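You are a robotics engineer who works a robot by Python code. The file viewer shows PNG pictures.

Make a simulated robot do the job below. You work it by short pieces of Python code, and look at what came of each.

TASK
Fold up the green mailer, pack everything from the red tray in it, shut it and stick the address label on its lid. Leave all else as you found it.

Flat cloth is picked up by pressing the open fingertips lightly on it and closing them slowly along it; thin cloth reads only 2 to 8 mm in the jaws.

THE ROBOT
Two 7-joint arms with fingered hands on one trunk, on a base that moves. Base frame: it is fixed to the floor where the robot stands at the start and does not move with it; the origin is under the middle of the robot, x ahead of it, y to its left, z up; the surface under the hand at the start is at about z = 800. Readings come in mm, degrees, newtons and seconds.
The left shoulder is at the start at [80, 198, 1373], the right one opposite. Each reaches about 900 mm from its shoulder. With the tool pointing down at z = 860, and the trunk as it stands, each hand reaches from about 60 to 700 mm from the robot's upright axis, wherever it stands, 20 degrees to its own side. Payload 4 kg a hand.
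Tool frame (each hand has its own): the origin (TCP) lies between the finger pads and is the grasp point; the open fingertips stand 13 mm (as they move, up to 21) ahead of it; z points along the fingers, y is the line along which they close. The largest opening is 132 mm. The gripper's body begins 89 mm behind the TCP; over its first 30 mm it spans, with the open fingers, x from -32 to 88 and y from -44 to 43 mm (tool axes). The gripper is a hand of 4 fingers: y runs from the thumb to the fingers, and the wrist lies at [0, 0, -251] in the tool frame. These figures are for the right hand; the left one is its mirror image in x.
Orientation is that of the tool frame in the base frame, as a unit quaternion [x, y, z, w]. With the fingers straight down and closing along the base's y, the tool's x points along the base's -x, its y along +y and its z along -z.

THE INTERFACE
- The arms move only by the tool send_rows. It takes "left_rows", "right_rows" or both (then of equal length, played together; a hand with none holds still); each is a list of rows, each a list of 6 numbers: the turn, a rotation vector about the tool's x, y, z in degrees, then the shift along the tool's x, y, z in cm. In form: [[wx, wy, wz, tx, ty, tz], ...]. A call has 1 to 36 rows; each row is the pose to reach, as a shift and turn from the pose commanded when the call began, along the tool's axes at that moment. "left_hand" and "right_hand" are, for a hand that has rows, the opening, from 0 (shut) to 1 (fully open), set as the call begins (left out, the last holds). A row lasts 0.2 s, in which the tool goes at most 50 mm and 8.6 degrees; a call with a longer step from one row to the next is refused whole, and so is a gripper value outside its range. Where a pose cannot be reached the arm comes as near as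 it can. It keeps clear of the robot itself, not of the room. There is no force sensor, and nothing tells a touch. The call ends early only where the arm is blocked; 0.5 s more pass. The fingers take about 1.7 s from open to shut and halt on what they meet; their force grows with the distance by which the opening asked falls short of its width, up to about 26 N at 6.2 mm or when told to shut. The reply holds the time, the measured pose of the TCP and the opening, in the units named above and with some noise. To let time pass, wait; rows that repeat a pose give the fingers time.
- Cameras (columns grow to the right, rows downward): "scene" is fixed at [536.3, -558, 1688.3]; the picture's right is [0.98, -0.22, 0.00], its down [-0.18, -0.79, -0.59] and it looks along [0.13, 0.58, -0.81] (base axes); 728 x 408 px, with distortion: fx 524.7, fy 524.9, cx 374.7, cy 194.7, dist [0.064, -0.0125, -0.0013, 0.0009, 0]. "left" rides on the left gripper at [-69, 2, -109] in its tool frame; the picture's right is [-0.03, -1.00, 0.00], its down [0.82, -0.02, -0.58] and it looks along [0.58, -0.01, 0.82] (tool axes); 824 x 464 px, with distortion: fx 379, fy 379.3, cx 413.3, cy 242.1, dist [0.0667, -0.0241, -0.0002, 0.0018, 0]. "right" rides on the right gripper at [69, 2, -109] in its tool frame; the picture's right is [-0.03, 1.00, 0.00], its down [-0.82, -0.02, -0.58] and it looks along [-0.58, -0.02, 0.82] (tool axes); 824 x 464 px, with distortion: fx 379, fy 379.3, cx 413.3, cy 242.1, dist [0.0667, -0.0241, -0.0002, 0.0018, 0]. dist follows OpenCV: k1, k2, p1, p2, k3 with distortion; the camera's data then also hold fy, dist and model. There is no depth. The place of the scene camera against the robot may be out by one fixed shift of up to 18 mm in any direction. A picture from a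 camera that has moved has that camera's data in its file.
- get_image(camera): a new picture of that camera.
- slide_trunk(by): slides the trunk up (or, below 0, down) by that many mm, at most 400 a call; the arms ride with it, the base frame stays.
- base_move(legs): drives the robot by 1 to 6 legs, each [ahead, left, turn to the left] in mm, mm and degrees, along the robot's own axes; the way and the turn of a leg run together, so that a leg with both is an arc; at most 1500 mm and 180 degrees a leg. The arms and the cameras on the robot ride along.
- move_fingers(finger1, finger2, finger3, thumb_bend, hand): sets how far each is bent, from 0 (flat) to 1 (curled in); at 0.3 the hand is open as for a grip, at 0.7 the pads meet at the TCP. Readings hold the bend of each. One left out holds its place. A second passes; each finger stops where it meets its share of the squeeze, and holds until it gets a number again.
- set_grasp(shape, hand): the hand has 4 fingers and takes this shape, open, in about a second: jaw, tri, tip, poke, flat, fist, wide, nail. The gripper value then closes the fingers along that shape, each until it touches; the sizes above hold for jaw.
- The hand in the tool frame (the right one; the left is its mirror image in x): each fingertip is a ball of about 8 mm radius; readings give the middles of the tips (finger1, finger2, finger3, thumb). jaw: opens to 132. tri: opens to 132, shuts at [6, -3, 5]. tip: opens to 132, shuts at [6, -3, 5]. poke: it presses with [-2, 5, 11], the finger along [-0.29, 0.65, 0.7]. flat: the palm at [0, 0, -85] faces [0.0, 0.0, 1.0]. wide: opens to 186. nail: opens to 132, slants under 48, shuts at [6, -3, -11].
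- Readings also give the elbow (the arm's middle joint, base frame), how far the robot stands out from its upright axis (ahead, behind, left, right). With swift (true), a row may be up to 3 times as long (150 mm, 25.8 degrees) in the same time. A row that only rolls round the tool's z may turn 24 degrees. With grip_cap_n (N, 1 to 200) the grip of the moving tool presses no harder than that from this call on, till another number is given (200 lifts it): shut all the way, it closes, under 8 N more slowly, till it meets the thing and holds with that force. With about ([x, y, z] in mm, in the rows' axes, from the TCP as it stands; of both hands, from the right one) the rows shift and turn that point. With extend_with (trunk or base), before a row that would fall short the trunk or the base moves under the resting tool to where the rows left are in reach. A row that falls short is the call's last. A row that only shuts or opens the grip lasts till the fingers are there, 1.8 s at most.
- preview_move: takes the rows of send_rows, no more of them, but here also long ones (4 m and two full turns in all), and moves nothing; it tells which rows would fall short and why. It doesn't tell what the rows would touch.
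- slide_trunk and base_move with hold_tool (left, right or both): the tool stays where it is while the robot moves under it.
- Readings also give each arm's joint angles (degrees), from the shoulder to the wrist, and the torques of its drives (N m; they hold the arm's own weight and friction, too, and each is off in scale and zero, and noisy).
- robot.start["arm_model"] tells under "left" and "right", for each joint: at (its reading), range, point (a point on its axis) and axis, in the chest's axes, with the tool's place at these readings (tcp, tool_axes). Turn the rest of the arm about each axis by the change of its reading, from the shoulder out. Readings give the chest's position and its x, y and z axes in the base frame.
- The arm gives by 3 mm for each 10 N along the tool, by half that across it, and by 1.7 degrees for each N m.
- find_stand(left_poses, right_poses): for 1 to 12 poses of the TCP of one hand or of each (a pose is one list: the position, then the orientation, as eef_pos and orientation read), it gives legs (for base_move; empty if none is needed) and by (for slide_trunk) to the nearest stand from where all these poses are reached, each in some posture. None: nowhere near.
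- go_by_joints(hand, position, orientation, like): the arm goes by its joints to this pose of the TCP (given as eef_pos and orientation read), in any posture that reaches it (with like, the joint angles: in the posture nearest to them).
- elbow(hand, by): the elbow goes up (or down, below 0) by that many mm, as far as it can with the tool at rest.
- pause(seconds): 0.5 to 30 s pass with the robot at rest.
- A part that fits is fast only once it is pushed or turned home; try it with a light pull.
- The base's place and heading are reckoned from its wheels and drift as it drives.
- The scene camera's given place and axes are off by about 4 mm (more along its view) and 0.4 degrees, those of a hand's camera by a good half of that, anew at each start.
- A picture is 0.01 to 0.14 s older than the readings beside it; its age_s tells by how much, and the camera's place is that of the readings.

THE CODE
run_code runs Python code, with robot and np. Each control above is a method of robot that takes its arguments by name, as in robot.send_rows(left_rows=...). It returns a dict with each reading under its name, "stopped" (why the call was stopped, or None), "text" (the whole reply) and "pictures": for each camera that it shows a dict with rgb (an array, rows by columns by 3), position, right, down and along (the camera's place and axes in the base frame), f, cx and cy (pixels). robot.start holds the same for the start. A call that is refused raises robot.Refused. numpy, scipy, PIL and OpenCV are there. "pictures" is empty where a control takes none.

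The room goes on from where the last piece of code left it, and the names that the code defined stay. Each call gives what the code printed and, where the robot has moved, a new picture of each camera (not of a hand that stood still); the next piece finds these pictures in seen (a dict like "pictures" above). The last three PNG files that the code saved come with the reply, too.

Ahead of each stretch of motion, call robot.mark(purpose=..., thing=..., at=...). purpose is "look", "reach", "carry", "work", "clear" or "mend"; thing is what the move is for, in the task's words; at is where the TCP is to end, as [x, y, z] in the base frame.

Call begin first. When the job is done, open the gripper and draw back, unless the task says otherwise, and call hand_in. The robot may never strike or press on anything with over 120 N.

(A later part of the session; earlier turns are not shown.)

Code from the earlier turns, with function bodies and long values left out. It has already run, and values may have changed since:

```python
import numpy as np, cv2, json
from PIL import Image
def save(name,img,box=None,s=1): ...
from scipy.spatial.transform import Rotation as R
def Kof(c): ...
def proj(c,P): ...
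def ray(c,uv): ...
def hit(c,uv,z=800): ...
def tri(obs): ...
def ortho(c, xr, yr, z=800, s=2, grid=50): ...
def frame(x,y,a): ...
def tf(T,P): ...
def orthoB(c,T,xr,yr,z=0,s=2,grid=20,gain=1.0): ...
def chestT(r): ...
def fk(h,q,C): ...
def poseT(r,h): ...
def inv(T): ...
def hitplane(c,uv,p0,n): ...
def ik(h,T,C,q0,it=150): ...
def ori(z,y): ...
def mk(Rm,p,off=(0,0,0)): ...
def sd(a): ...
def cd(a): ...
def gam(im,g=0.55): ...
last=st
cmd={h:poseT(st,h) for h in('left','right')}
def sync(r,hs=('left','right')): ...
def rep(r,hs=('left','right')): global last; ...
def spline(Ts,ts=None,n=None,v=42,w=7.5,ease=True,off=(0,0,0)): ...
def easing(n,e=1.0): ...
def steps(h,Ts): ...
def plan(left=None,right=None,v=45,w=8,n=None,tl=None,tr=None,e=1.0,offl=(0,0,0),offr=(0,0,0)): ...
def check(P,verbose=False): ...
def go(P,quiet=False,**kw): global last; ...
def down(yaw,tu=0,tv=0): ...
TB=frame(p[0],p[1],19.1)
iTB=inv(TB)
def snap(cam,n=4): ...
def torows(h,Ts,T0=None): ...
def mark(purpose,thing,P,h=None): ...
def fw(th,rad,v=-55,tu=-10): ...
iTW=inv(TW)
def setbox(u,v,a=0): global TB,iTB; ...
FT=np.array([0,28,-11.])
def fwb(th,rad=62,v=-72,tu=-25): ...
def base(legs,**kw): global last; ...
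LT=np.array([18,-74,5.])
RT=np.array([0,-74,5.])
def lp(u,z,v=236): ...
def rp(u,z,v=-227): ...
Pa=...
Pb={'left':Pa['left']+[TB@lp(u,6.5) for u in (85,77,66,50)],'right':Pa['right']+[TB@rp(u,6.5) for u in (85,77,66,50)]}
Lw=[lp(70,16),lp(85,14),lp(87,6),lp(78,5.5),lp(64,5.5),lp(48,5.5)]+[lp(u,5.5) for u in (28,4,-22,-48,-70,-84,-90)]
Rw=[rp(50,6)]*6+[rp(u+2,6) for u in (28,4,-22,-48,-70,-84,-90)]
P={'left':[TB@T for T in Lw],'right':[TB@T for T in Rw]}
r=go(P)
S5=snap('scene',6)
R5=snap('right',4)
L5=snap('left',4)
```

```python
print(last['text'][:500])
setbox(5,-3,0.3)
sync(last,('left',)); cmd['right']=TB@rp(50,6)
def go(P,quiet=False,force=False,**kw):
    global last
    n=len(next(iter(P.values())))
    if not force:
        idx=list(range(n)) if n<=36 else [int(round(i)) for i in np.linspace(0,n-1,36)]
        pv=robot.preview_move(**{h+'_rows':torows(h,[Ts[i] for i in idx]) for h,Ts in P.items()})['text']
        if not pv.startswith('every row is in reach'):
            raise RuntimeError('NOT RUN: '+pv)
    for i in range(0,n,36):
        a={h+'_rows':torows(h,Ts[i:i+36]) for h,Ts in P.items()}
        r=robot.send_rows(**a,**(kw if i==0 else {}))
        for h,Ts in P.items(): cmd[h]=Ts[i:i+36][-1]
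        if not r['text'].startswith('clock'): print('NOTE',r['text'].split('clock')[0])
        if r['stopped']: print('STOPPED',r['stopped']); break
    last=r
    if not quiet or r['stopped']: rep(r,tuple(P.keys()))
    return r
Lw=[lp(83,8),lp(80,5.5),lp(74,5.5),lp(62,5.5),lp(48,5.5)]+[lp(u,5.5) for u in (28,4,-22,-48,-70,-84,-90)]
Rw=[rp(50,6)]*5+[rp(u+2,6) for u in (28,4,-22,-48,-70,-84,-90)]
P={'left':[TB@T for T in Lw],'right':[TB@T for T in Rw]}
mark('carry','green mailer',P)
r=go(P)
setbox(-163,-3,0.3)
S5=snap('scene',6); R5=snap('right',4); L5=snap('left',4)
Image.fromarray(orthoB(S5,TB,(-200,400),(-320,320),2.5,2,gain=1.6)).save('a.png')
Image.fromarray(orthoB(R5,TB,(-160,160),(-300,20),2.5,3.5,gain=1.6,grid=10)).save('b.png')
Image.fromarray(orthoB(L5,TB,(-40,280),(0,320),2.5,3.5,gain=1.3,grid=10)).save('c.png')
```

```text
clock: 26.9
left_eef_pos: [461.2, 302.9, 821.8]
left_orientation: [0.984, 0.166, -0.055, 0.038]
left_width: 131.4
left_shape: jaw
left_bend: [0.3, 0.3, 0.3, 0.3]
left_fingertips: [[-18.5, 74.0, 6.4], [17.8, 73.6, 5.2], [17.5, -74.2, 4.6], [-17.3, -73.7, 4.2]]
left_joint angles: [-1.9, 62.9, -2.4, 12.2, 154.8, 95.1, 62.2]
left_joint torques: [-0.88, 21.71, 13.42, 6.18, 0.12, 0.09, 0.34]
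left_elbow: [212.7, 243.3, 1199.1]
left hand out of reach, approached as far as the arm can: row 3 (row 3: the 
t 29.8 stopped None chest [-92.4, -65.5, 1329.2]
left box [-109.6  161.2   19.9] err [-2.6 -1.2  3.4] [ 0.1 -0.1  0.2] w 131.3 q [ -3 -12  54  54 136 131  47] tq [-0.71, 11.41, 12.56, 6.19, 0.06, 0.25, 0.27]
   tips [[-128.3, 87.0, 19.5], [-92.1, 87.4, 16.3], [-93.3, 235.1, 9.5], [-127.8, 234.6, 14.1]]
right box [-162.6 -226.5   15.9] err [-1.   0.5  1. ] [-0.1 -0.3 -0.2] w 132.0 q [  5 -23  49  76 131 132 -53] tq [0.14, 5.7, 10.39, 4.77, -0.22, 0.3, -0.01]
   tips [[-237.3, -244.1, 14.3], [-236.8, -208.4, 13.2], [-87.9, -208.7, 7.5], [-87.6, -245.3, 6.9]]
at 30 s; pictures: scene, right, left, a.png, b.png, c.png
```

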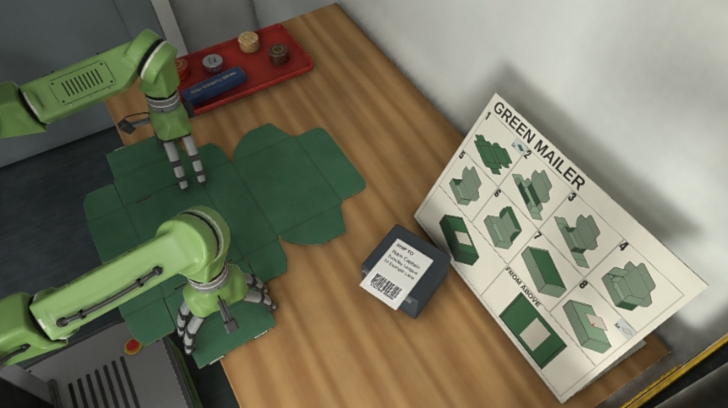

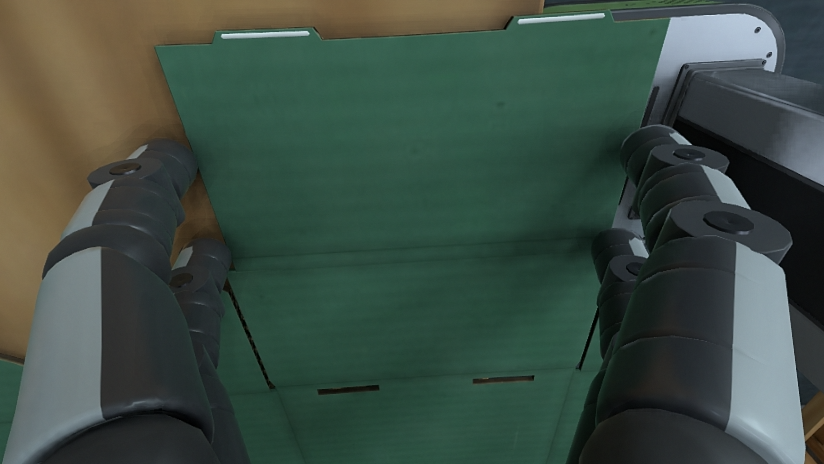

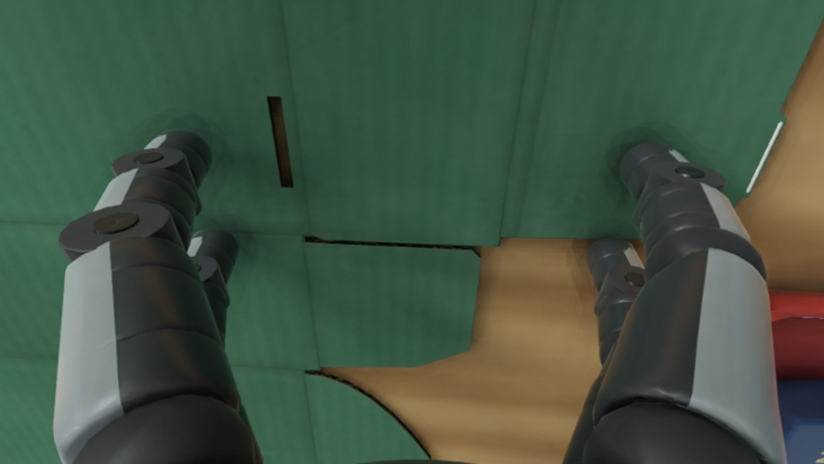

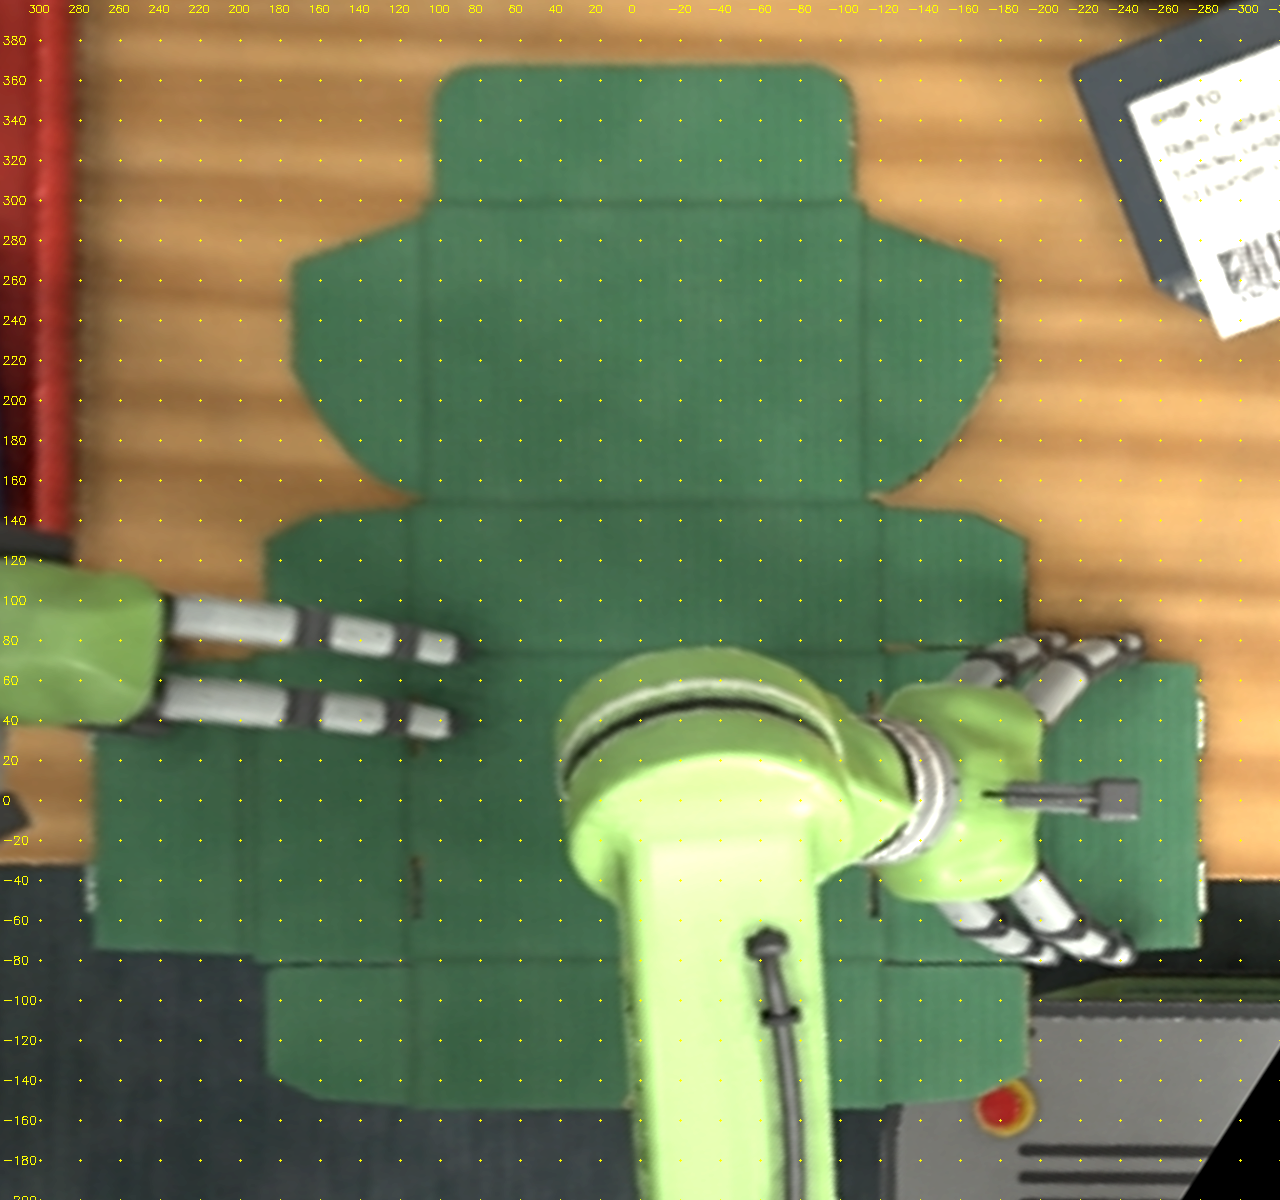

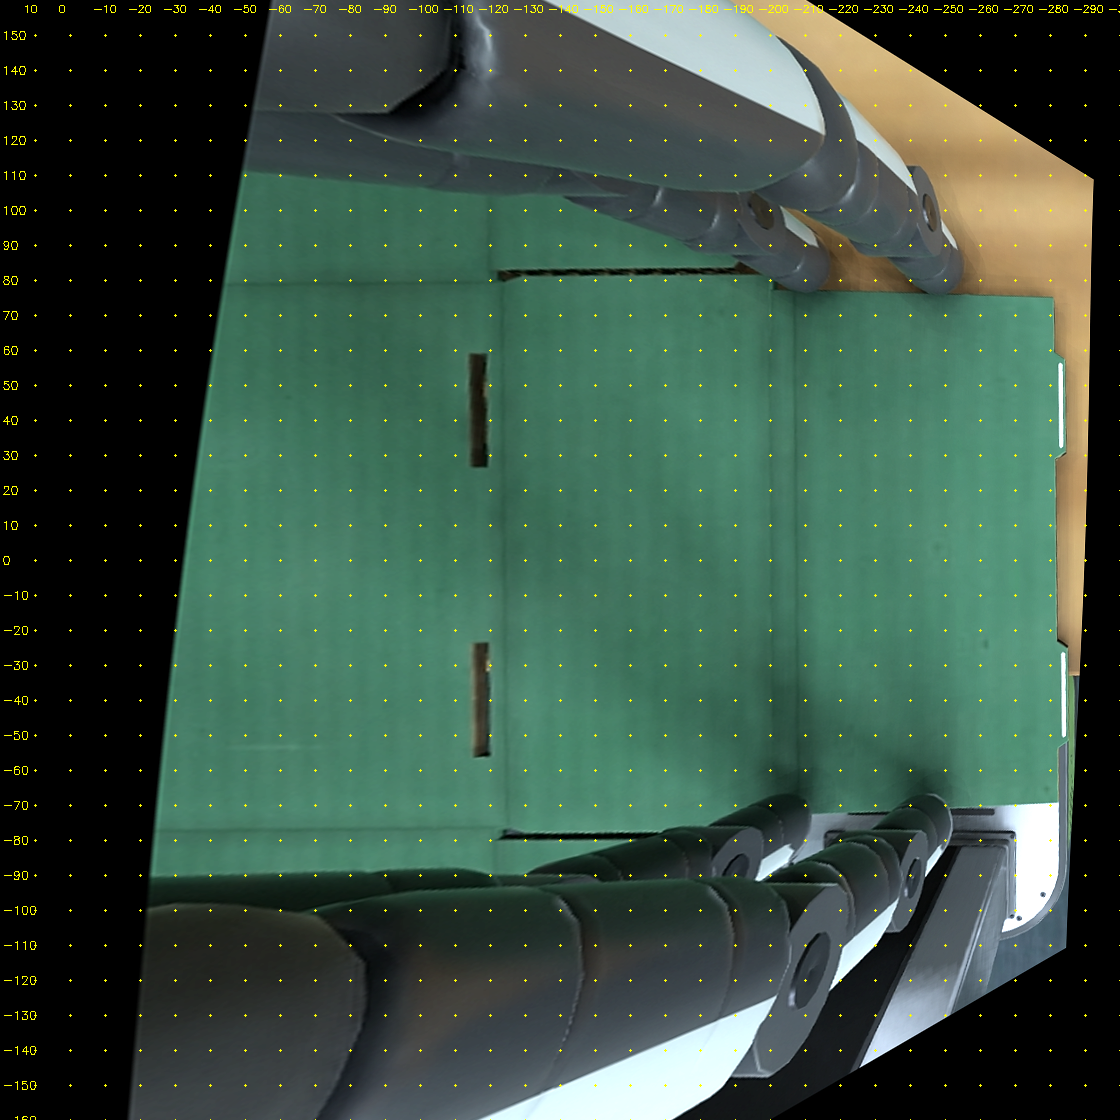

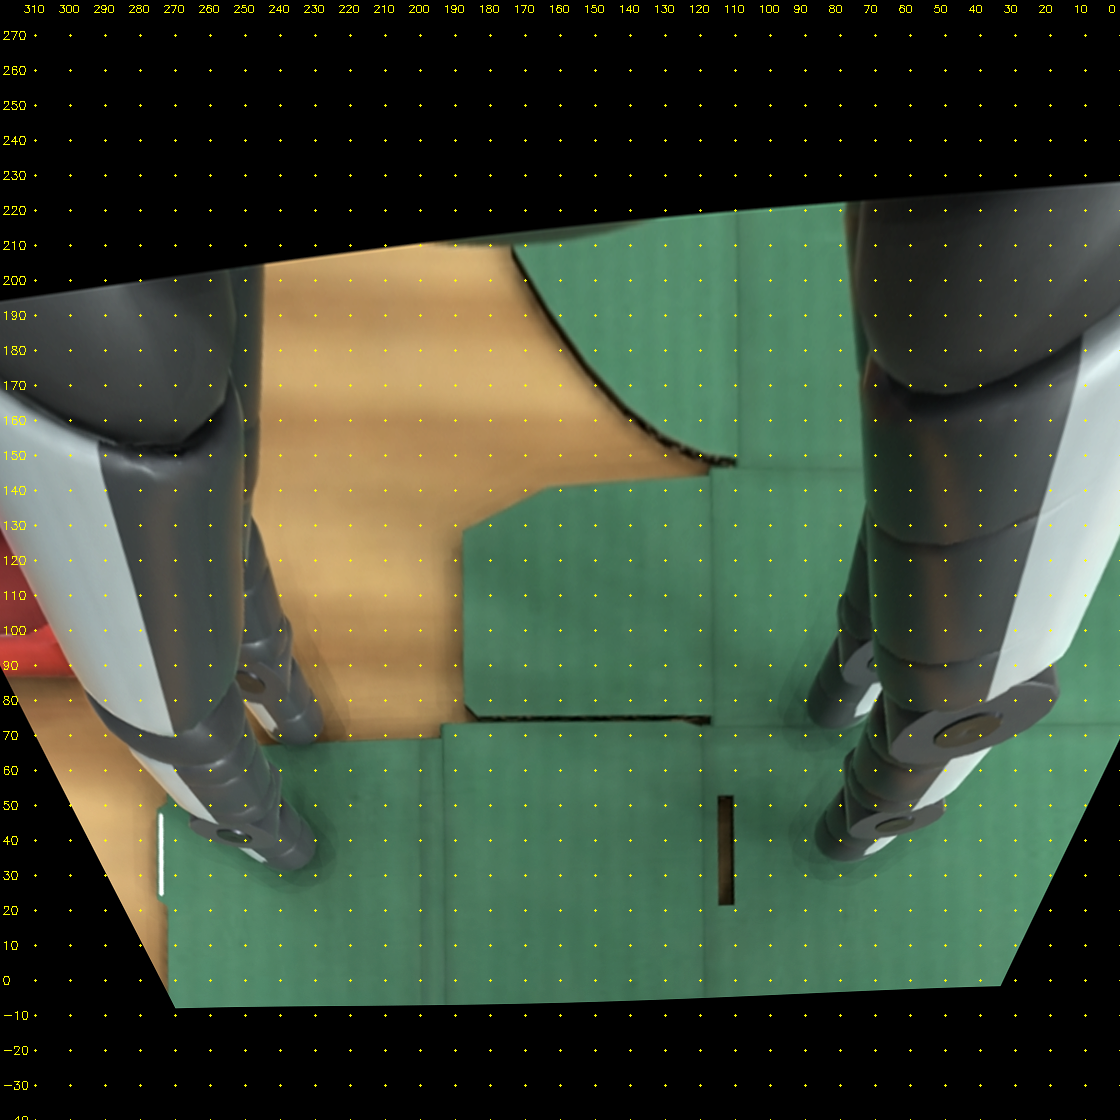

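```python
setbox(-164.5,-5.5,0.8)
def fwb(th,rad=61,v=-82,tu=-28): return mk(down(180,tu,0),[-77-rad*cd(th)-10.5*sd(th),v,2.5+rad*sd(th)-10.5*cd(th)],FT)
Pa=plan(left=[mk(down(-90,5,2),[56,150,38]),mk(down(-90),[44,55,36]),mk(down(-90),[41,35,22]),mk(down(-90),[41,35,11])],
        right=[mk(down(180,1,0),[0,-222,42]),mk(down(180,-14,0),[-85,-150,55]),mk(down(180,-26,0),[-168,-90,22],FT),mk(down(180,-28,0),[-168,-82,-6],FT),mk(down(180,-28,0),[-157,-82,-12],FT),mk(down(180,-28,0),[-140,-82,-12],FT)],
        tl=[1.5,3,2,2],tr=[1.3,3.2,3,1.6,1,1.3],n=13)
check(Pa)
mark('reach','green mailer, front wall',Pa)
r=go(Pa,right_hand=40/132)
```

```text
left 13 rows; ik worst 0.1 end q [-24. -12.  49.  62. 138. 122.  72.]
right 13 rows; ik worst 0.1 end q [-49. -46.  23. 114. 133.  86.  27.]
every row is in reach
left fingertips at the last pose, as now bent (base frame): [[322.0, 37.0, 805.0], [356.0, 49.0, 806.0], [305.0, 188.0, 807.0], [271.0, 175.0, 807.0]]
right fingertips at the last pose, as now bent (base frame): [[159.0, -86.0, 752.0], [147.0, -52.0, 751.0], [271.0, -7.0, 822.0], [283.0, -41.0, 822.0]]
t 32.9 stopped None chest [-93.4, -65.3, 1323.7]
left box [39.8 33.2 14.7] err [-1.2 -1.8  3.7] [-0.  -0.1  0.4] w 131.3 q [-24 -15  55  58 138 122  73] tq [-0.93, 7.8, 10.99, 5.62, 0.16, -0.14, 0.3]
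   tips [[22.3, -41.3, 9.8], [58.1, -40.3, 9.6], [56.8, 107.5, 10.1], [21.9, 108.6, 9.9]]
right box [-112.3  -83.1   -6.9] err [-2.2 -1.1  1.7] [-0.1 -0.2 -0.3] w 48.7 q [-50 -46  22 116 132  88  26] tq [-0.05, -2.46, 5.57, 5.92, -0.47, -0.39, 0.06]
   tips [[-141.9, -101.8, -10.8], [-142.0, -64.8, -11.3], [-85.1, -65.1, 14.3], [-91.6, -100.8, 17.1]]
at 33 s; pictures: scene, right, left
```

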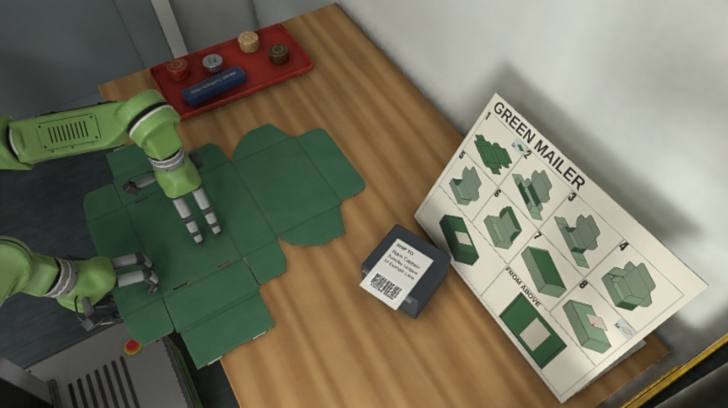

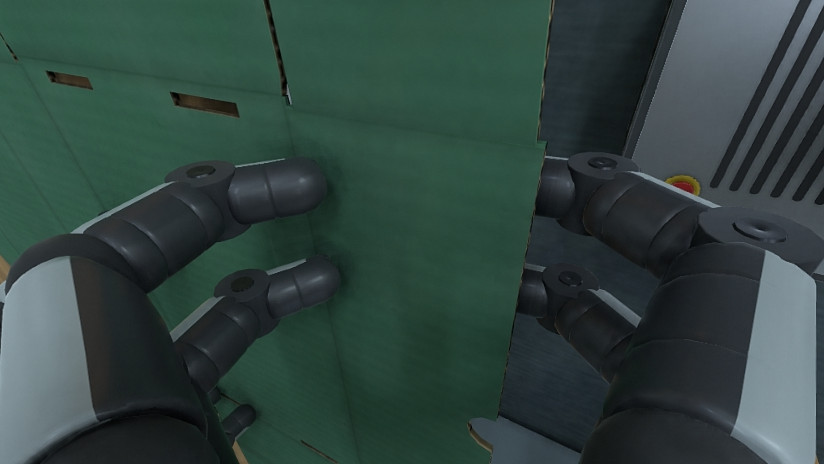

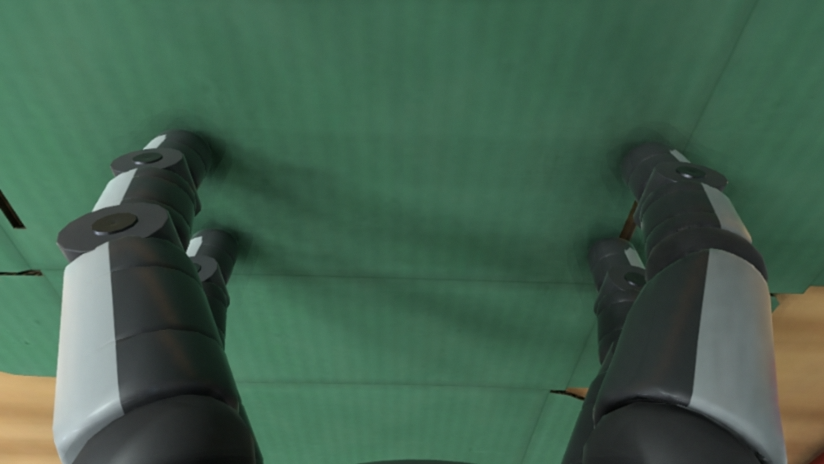

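```python
ths=[4,12,23,35,47,59,71,83,95,106,116,123,126]
P={'right':[TB@fwb(t,tu=-28+t/126*16) for t in ths]}
mark('work','green mailer, front wall',P)
r=go(P,quiet=True); rep(r)
```

```text
t 36.2 stopped None chest [-93.4, -64.9, 1323.7]
left box [40.2 32.6 15.5] err [-0.8 -2.4  4.5] [-0.1 -0.3  0.2] w 131.8 q [-24 -15  55  58 138 122  73] tq [-1.32, 6.19, 9.63, 4.74, 0.43, 0.42, 0.25]
   tips [[22.3, -39.2, 9.3], [58.3, -40.9, 10.5], [57.4, 106.9, 10.9], [21.6, 106.1, 10.5]]
right box [-23.9 -82.8  53.7] err [-3.9 -0.8  0.6] [ 0.5 -0.1  0.4] w 39.1 q [-24 -32  42 101 132 124 -22] tq [-0.17, 5.59, 10.71, 5.76, -0.36, -0.73, 0.13]
   tips [[-52.2, -101.5, 58.3], [-52.5, -64.9, 59.1], [0.8, -64.5, 71.0], [1.4, -101.0, 70.1]]
at 36 s; pictures: scene, right
```

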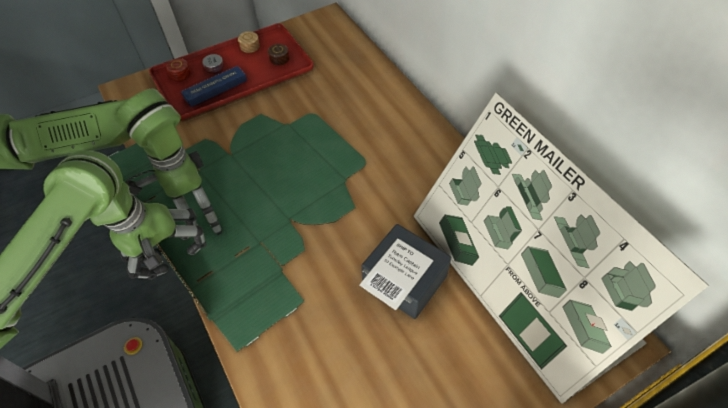

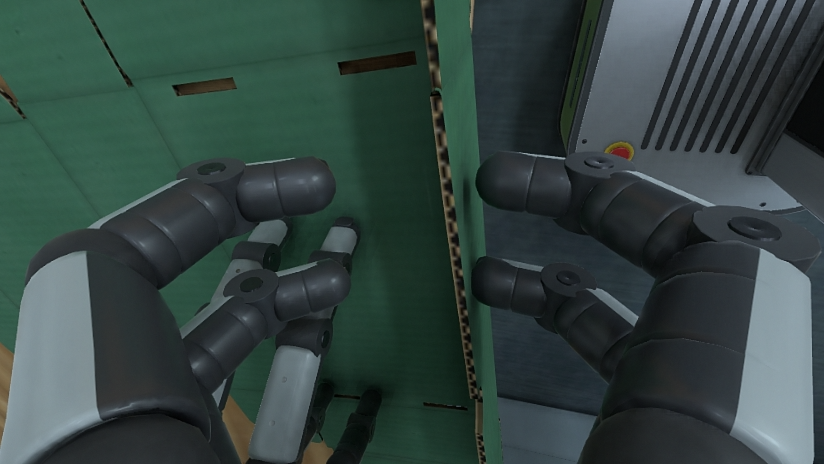

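```python
def rotabout(p,ax,deg):
    Rm=R.from_rotvec(np.radians(deg)*np.array(ax,float)).as_matrix(); T=np.eye(4); T[:3,:3]=Rm; p=np.array(p,float); T[:3,3]=p-Rm@p; return T
ZH=1.3
A0=dict(f=0,b=0,lid=0,tuck=0,dl=0,dr=0,efl=0,efr=0,ebl=0,ebr=0,ol=0,orr=0,il=0,ir=0)
def panelTs(A):
    A={**A0,**A}; T={'base':np.eye(4)}
    T['f']=rotabout([-77,0,ZH],[0,1,0],A['f']); T['b']=rotabout([77,0,ZH],[0,-1,0],A['b'])
    T['lid']=T['b']@rotabout([152,0,ZH],[0,-1,0],A['lid']); T['tuck']=T['lid']@rotabout([302,0,ZH],[0,-1,0],A['tuck'])
    for s,n in((1,'l'),(-1,'r')):
        T['d'+n]=T['lid']@rotabout([0,110*s,ZH],[s,0,0],A['d'+n])
        T['ef'+n]=T['f']@rotabout([0,117.5*s,ZH],[s,0,0],A['ef'+n]); T['eb'+n]=T['b']@rotabout([0,117.5*s,ZH],[s,0,0],A['eb'+n])
        T['o'+n]=rotabout([0,120.5*s,ZH],[s,0,0],A['ol' if s>0 else 'orr'])
        T['r'+n]=T['o'+n]@rotabout([0,197*s,ZH],[s,0,0],A['i'+n]/2); T['i'+n]=T['r'+n]@rotabout([0,203.5*s,ZH],[s,0,0],A['i'+n]/2)
    return T
POLY={'base':[(-77,-120.5),(77,-120.5),(77,120.5),(-77,120.5)],'f':[(-77,-117.5),(-77,117.5),(-152,117.5),(-152,-117.5)],'b':[(77,-117.5),(77,117.5),(152,117.5),(152,-117.5)],
 'lid':[(152,-110),(152,110),(302,110),(302,-110)],'tuck':[(302,-105),(302,105),(355,105),(367,100),(372,88),(372,-88),(367,-100),(355,-105)]}
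for s,n in((1,'l'),(-1,'r')):
    POLY['d'+n]=[(u,v*s) for u,v in[(154,110),(160,130),(180,152),(215,175),(272,175),(295,110)]]
    POLY['ef'+n]=[(-u,v*s) for u,v in[(79,117.5),(79,190),(134,190),(146,166),(150,117.5)]]
    POLY['eb'+n]=[(u,v*s) for u,v in[(79,117.5),(79,190),(134,190),(146,166),(150,117.5)]]
    POLY['o'+n]=[(u,v*s) for u,v in[(-78,120.5),(78,120.5),(78,197),(-78,197)]]
    POLY['i'+n]=[(u,v*s) for u,v in[(-74,203.5),(74,203.5),(71.5,277),(-71.5,277)]]
SLOT=[[(a*25,b*111.8),(a*56.5,b*111.8),(a*56.5,b*116.6),(a*25,b*116.6)] for a in(1,-1) for b in(1,-1)]
def overlay(c,A,T=None,s=2,box=None,g=0.7,only=None):
    T=TB if T is None else T; PT=panelTs(A)
    im=cv2.resize(gam(c['rgb'],g),None,fx=s,fy=s,interpolation=cv2.INTER_CUBIC)
    items=[(k,p) for k,p in POLY.items() if only is None or k in only]+[('base',p) for p in SLOT]
    for k,p in items:
        p=np.array([(u,v,2.5 if k=='base' else ZH) for u,v in p],float); p=np.vstack([p,p[:1]])
        pts=np.vstack([np.linspace(a,b,12) for a,b in zip(p,p[1:])]); uv=(proj(c,tf(T@PT[k],pts))+0.5)*s-0.5
        for a,b in zip(uv,uv[1:]):
            if np.abs(a).max()<4000 and np.abs(b).max()<4000: cv2.line(im,tuple(int(round(x)) for x in a),tuple(int(round(x)) for x in b),(255,60,200),1,cv2.LINE_AA)
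    if box: im=im[box[1]*s:box[3]*s,box[0]*s:box[2]*s]
    return im
def put(name,im): Image.fromarray(im).save(name)
S6=snap('scene',6); R6=snap('right',4); L6=snap('left',4)
for c,uvs in((R6,[(172,85),(234,78),(338,62),(415,52),(466,406)]),):
    for uv in uvs: print(uv,tf(iTB,hit(c,uv,802.5)).round(1))
put('a.png',orthoB(S6,TB,(-200,420),(-320,320),2.5,2,gain=1.6))
put('b.png',orthoB(L6,TB,(-40,280),(-160,200),2.5,3,gain=1.3,grid=10))
```

```text
(172, 85) [ 101.4 -107.8    2.5]
(234, 78) [  68.9 -112.     2.5]
(338, 62) [  19.8 -119.7    2.5]
(415, 52) [ -12.1 -123.7    2.5]
(466, 406) [-44.6 106.    2.5]
at 36 s; pictures: a.png, b.png
```

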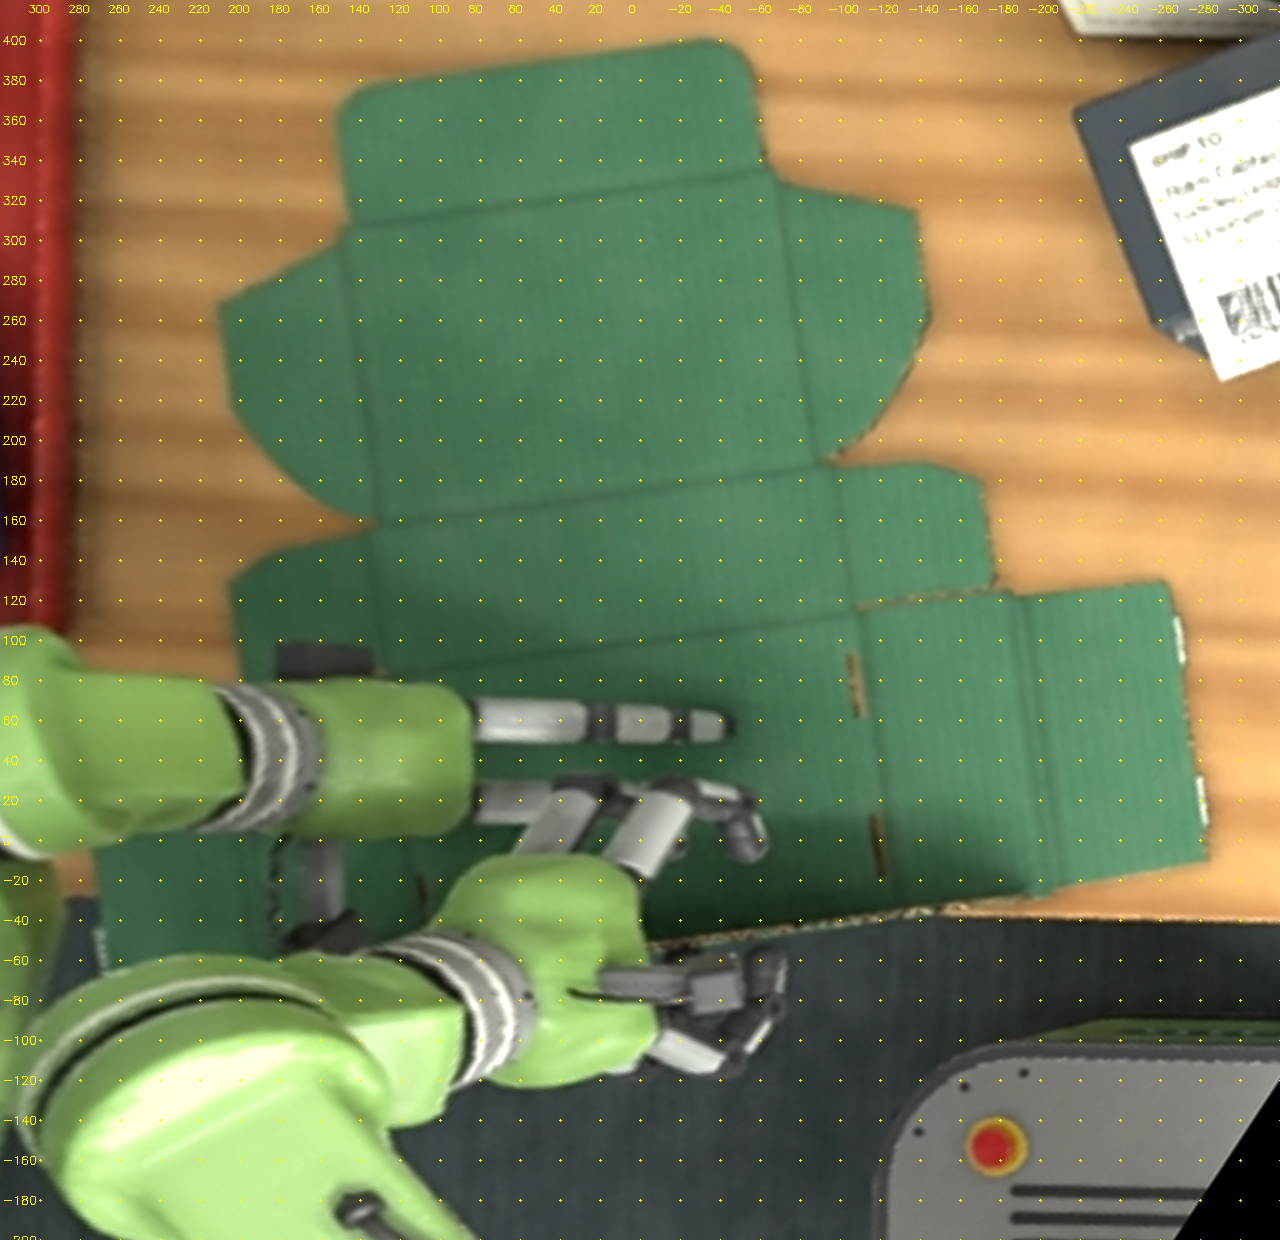

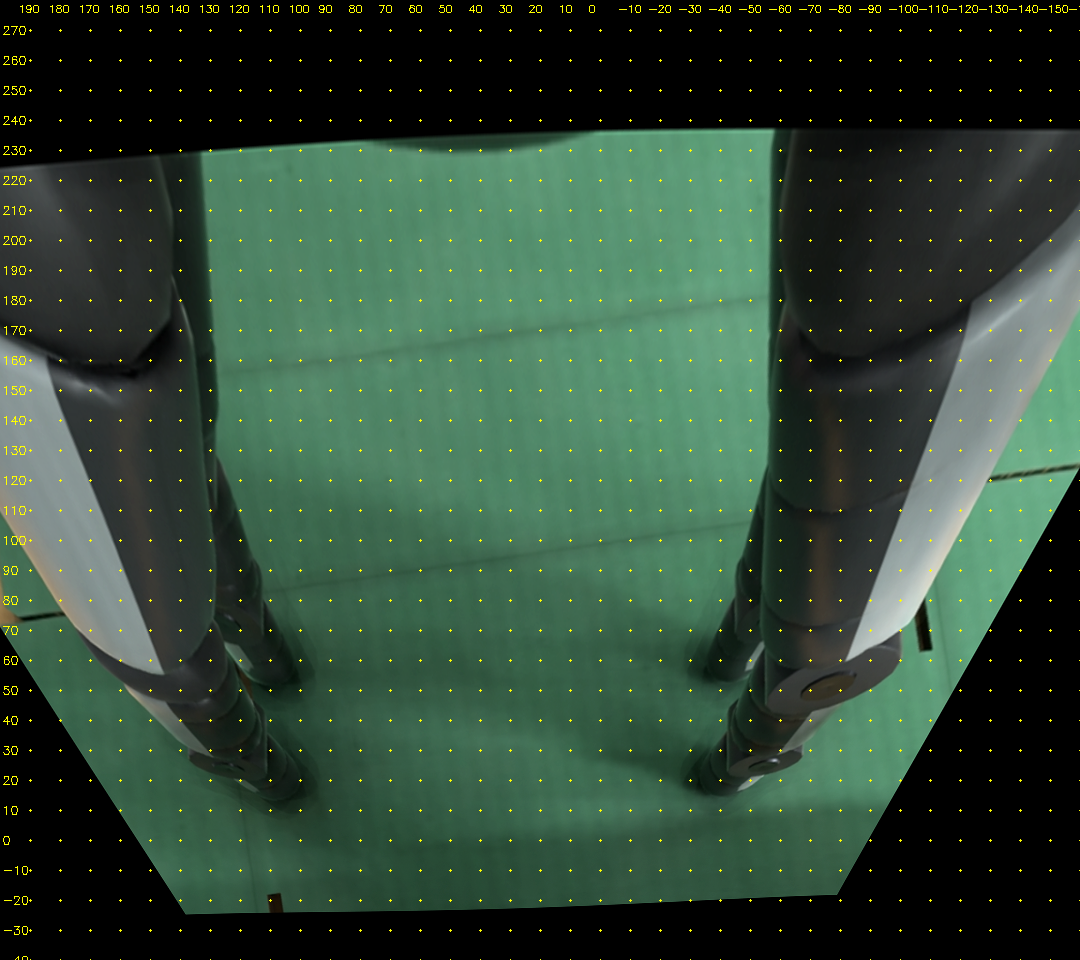

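```python
def movebox(du,dv,da):
    global TB,iTB
    D=frame(du,dv,da); D[2,3]=0; TB=TB@D; iTB=inv(TB)
    B=iTW@TB; print('box in table frame',B[:2,3].round(1),round(np.degrees(np.arctan2(B[1,0],B[0,0])),1))
TB_edge=TB.copy()
movebox(24,-1.5,7.8)
Tl=iTB@cmd['left']; Tl2=Tl.copy(); Tl2[2,3]=3
def fwb2(th,rad=60,v=-88,tu=-12,yaw=175): return mk(down(yaw,tu,0),[-76-rad*cd(th)-10.5*sd(th),v,2.5+rad*sd(th)-10.5*cd(th)],FT)
print(tf(iTB@cmd['right'],FT), tf(fwb2(98),FT))
Tr0=iTB@cmd['right']
Rw=[Tr0,fwb2(101,v=-80,yaw=173)]+[fwb2(t) for t in (108,117,125,130)]
P={'left':[TB@Tl2]*len(Rw),'right':[TB@T for T in Rw]}
mark('work','green mailer, front wall',P)
r=go(P)
R7=snap('right',3)
put('a.png',overlay(R7,dict(f=128),only=('base','f','efr','or')))
P={'right':[TB@fwb2(t) for t in (124,112,98,86,80)]}
mark('clear','green mailer, front wall',P)
r=go(P)
R8=snap('right',3); S8=snap('scene',4)
put('b.png',overlay(R8,dict(f=90),only=('base','f','efr','or')))
put('c.png',overlay(S8,dict(f=90),s=4,box=(60,90,400,380)))
```

```text
box in table frame [-140.5   -6.7] 8.6
[-83.88355466 -69.76113653  58.02178181] [-78.04742866 -88.          63.37740168]
t 38.0 stopped None chest [-94.0, -67.2, 1324.6]
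left box [21.  30.1 14. ] err [-0.8 -3.8 11. ] [-0.1 -0.2  0.5] w 131.7 q [-24 -14  55  58 138 122  74] tq [-0.76, 2.13, 4.11, 0.65, 0.33, -0.39, 0.26]
   tips [[-7.1, -41.4, 9.0], [29.3, -45.2, 8.9], [48.5, 102.5, 9.3], [12.3, 106.7, 8.6]]
right box [-19.1 -90.2  52.9] err [-3.2  0.3  2.6] [ 0. -0.  0.] w 39.7 q [-18 -25  42  94 135 123 -28] tq [-0.14, 6.91, 11.24, 5.83, -0.24, -0.58, 0.17]
   tips [[-50.2, -106.0, 57.5], [-45.9, -69.8, 58.6], [7.2, -74.5, 70.3], [4.5, -110.8, 69.0]]
t 40.1 stopped None chest [-93.8, -67.0, 1324.6]
right box [-67.9 -90.3  55.6] err [-0.7  0.1  0.8] [-0.2 -0.1 -0. ] w 39.7 q [-20 -35  42 104 135 123 -27] tq [0.34, 3.44, 9.86, 5.84, -0.28, -0.37, 0.02]
   tips [[-99.0, -106.1, 60.2], [-96.5, -70.1, 59.9], [-41.5, -74.6, 73.0], [-44.3, -111.0, 71.9]]
at 40 s; pictures: scene, right, a.png, b.png, c.png
```

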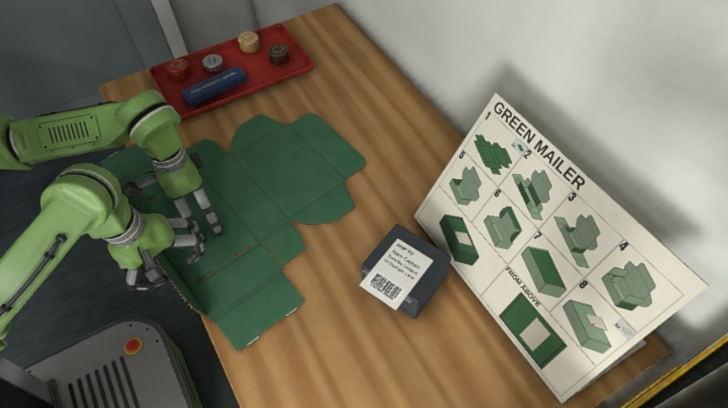

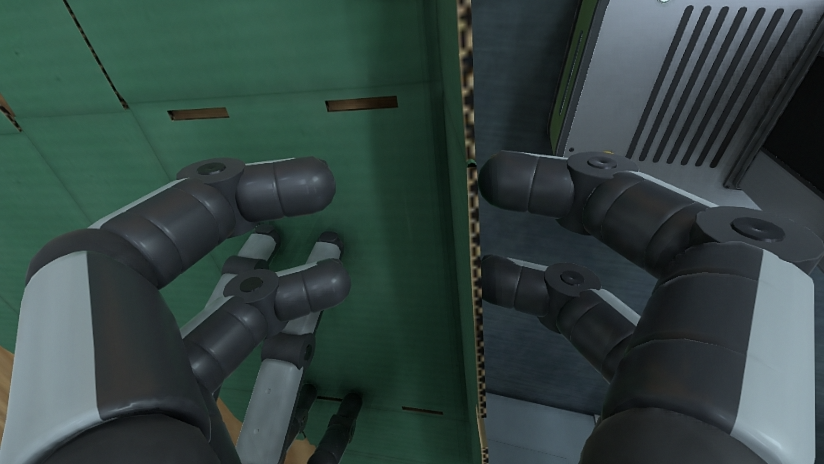

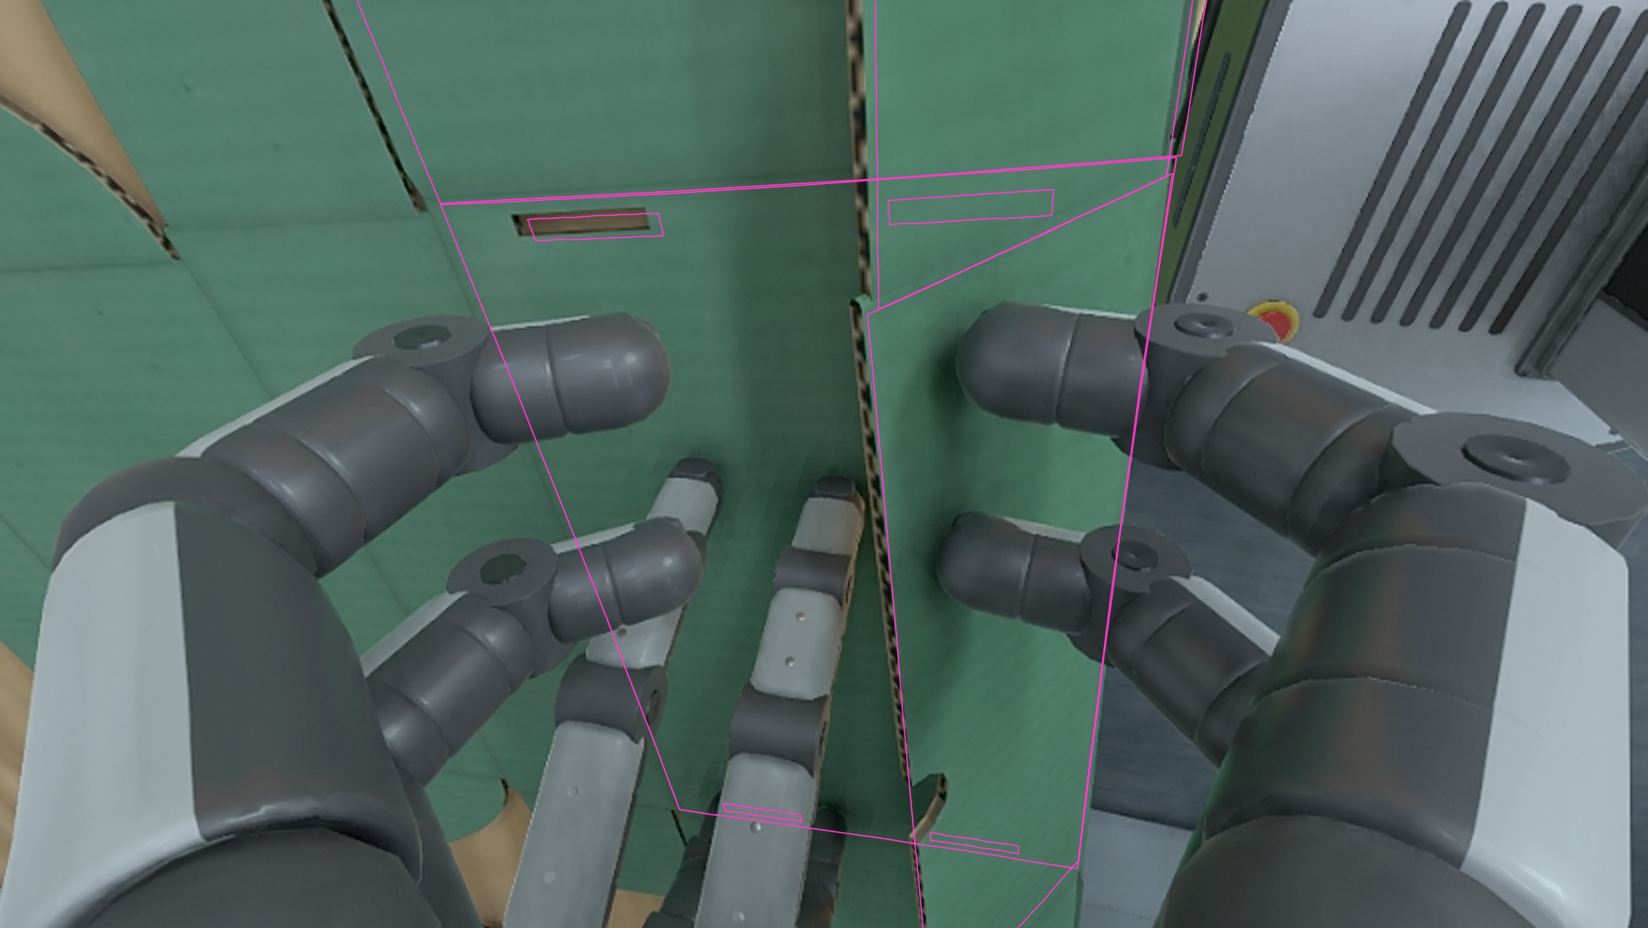

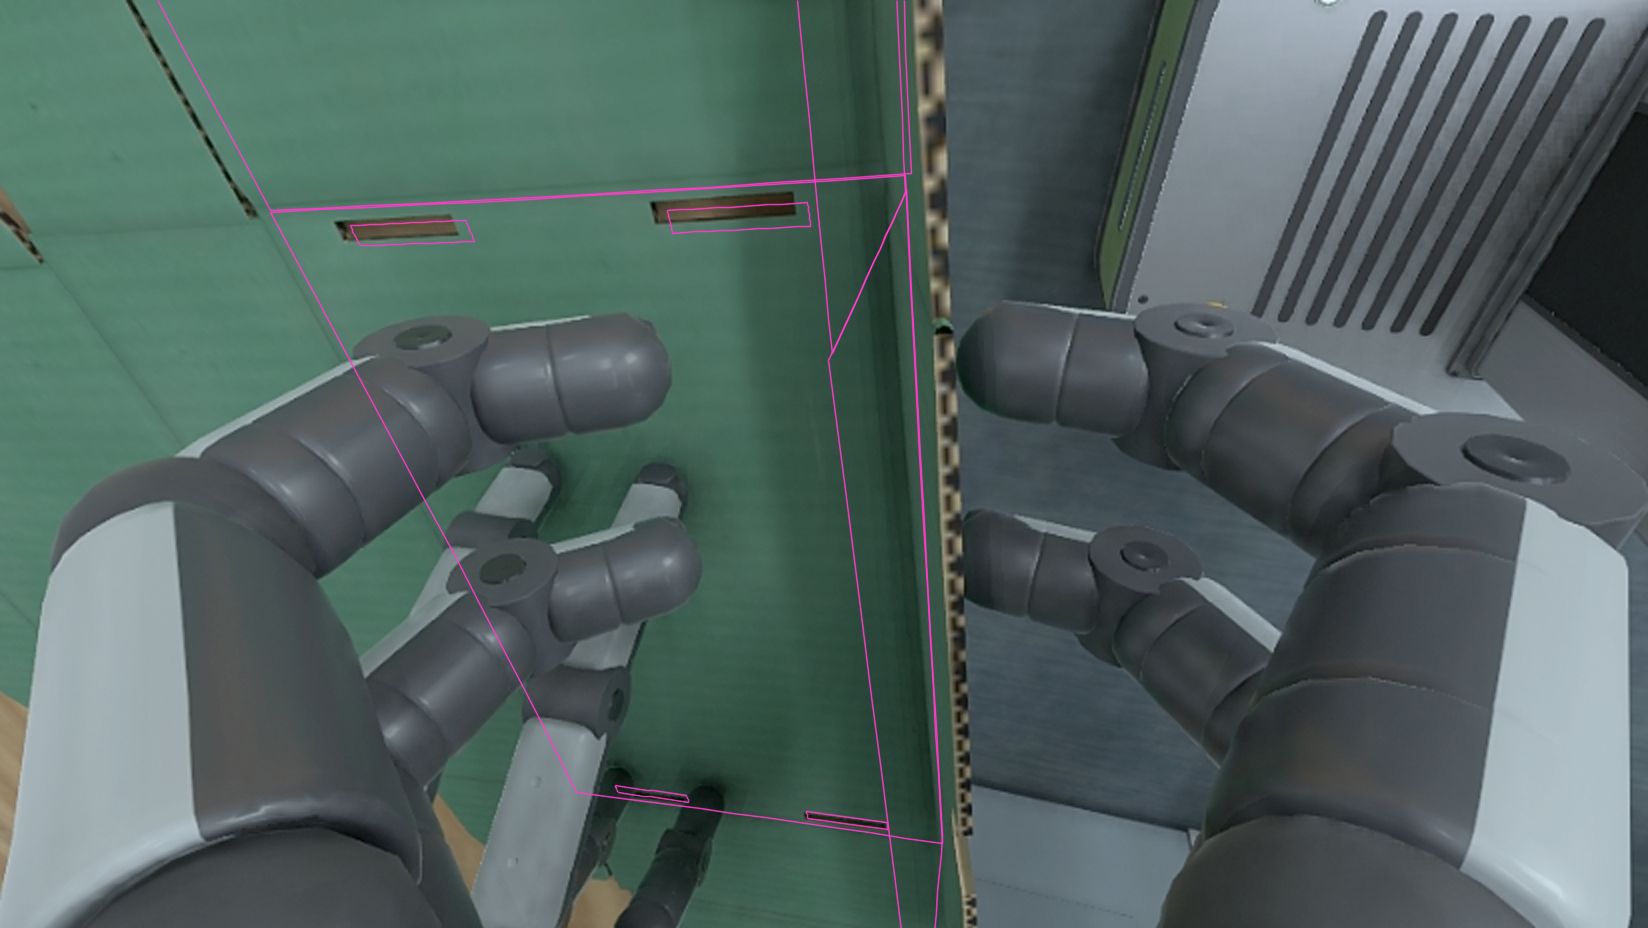

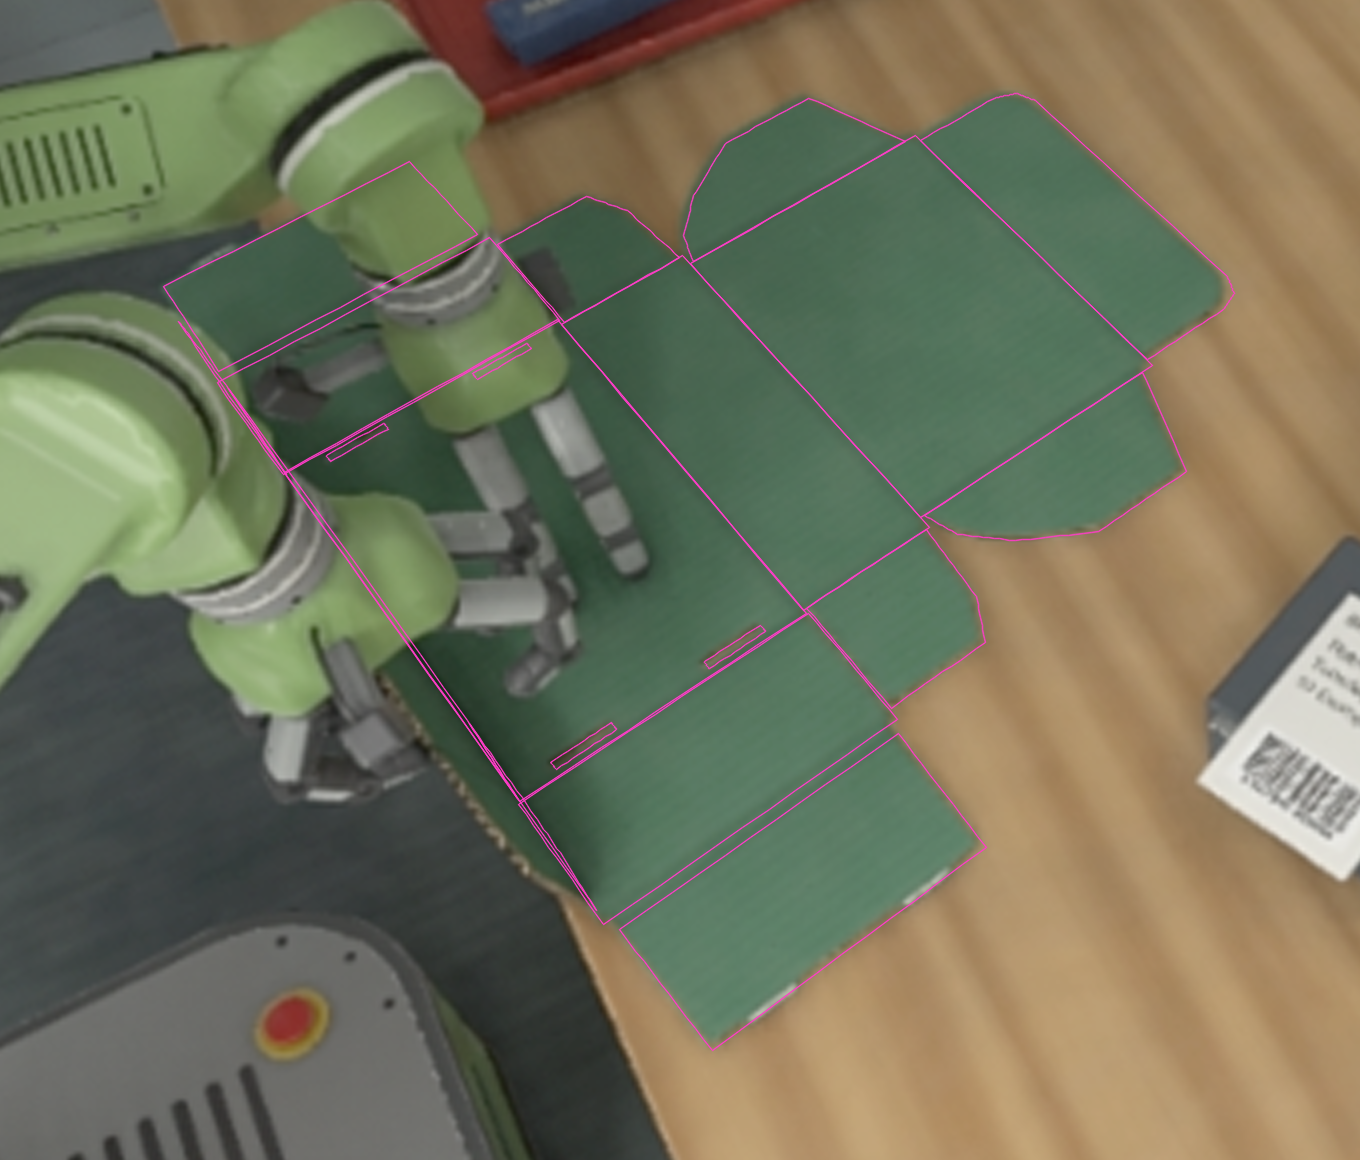

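```python
movebox(2.5,-1,0.4)
P={'right':[TB@fwb2(t,rad=60,v=-87) for t in (72,62,54,50)]}
mark('clear','green mailer, front wall',P)
r=go(P)
R8=snap('right',3); S8=snap('scene',4)
put('b.png',overlay(R8,dict(f=60),only=('base','f','efr','or')))
put('c.png',overlay(S8,dict(f=60),s=4,box=(60,90,400,380)))
```

```text
box in table frame [-137.9   -7.3] 9.0
t 41.4 stopped None chest [-93.6, -67.1, 1324.6]
right box [-94.1 -89.3  35.8] err [-1.1  0.2 -1. ] [-0.1 -0.2  0. ] w 40.2 q [-21 -38  39 107 138 118 -23] tq [0.45, 1.47, 8.46, 6.08, -0.05, -0.21, -0.03]
   tips [[-125.3, -105.1, 40.4], [-122.0, -68.7, 40.9], [-67.8, -73.6, 53.2], [-70.6, -109.9, 52.0]]
at 41 s; pictures: scene, right, b.png, c.png
```

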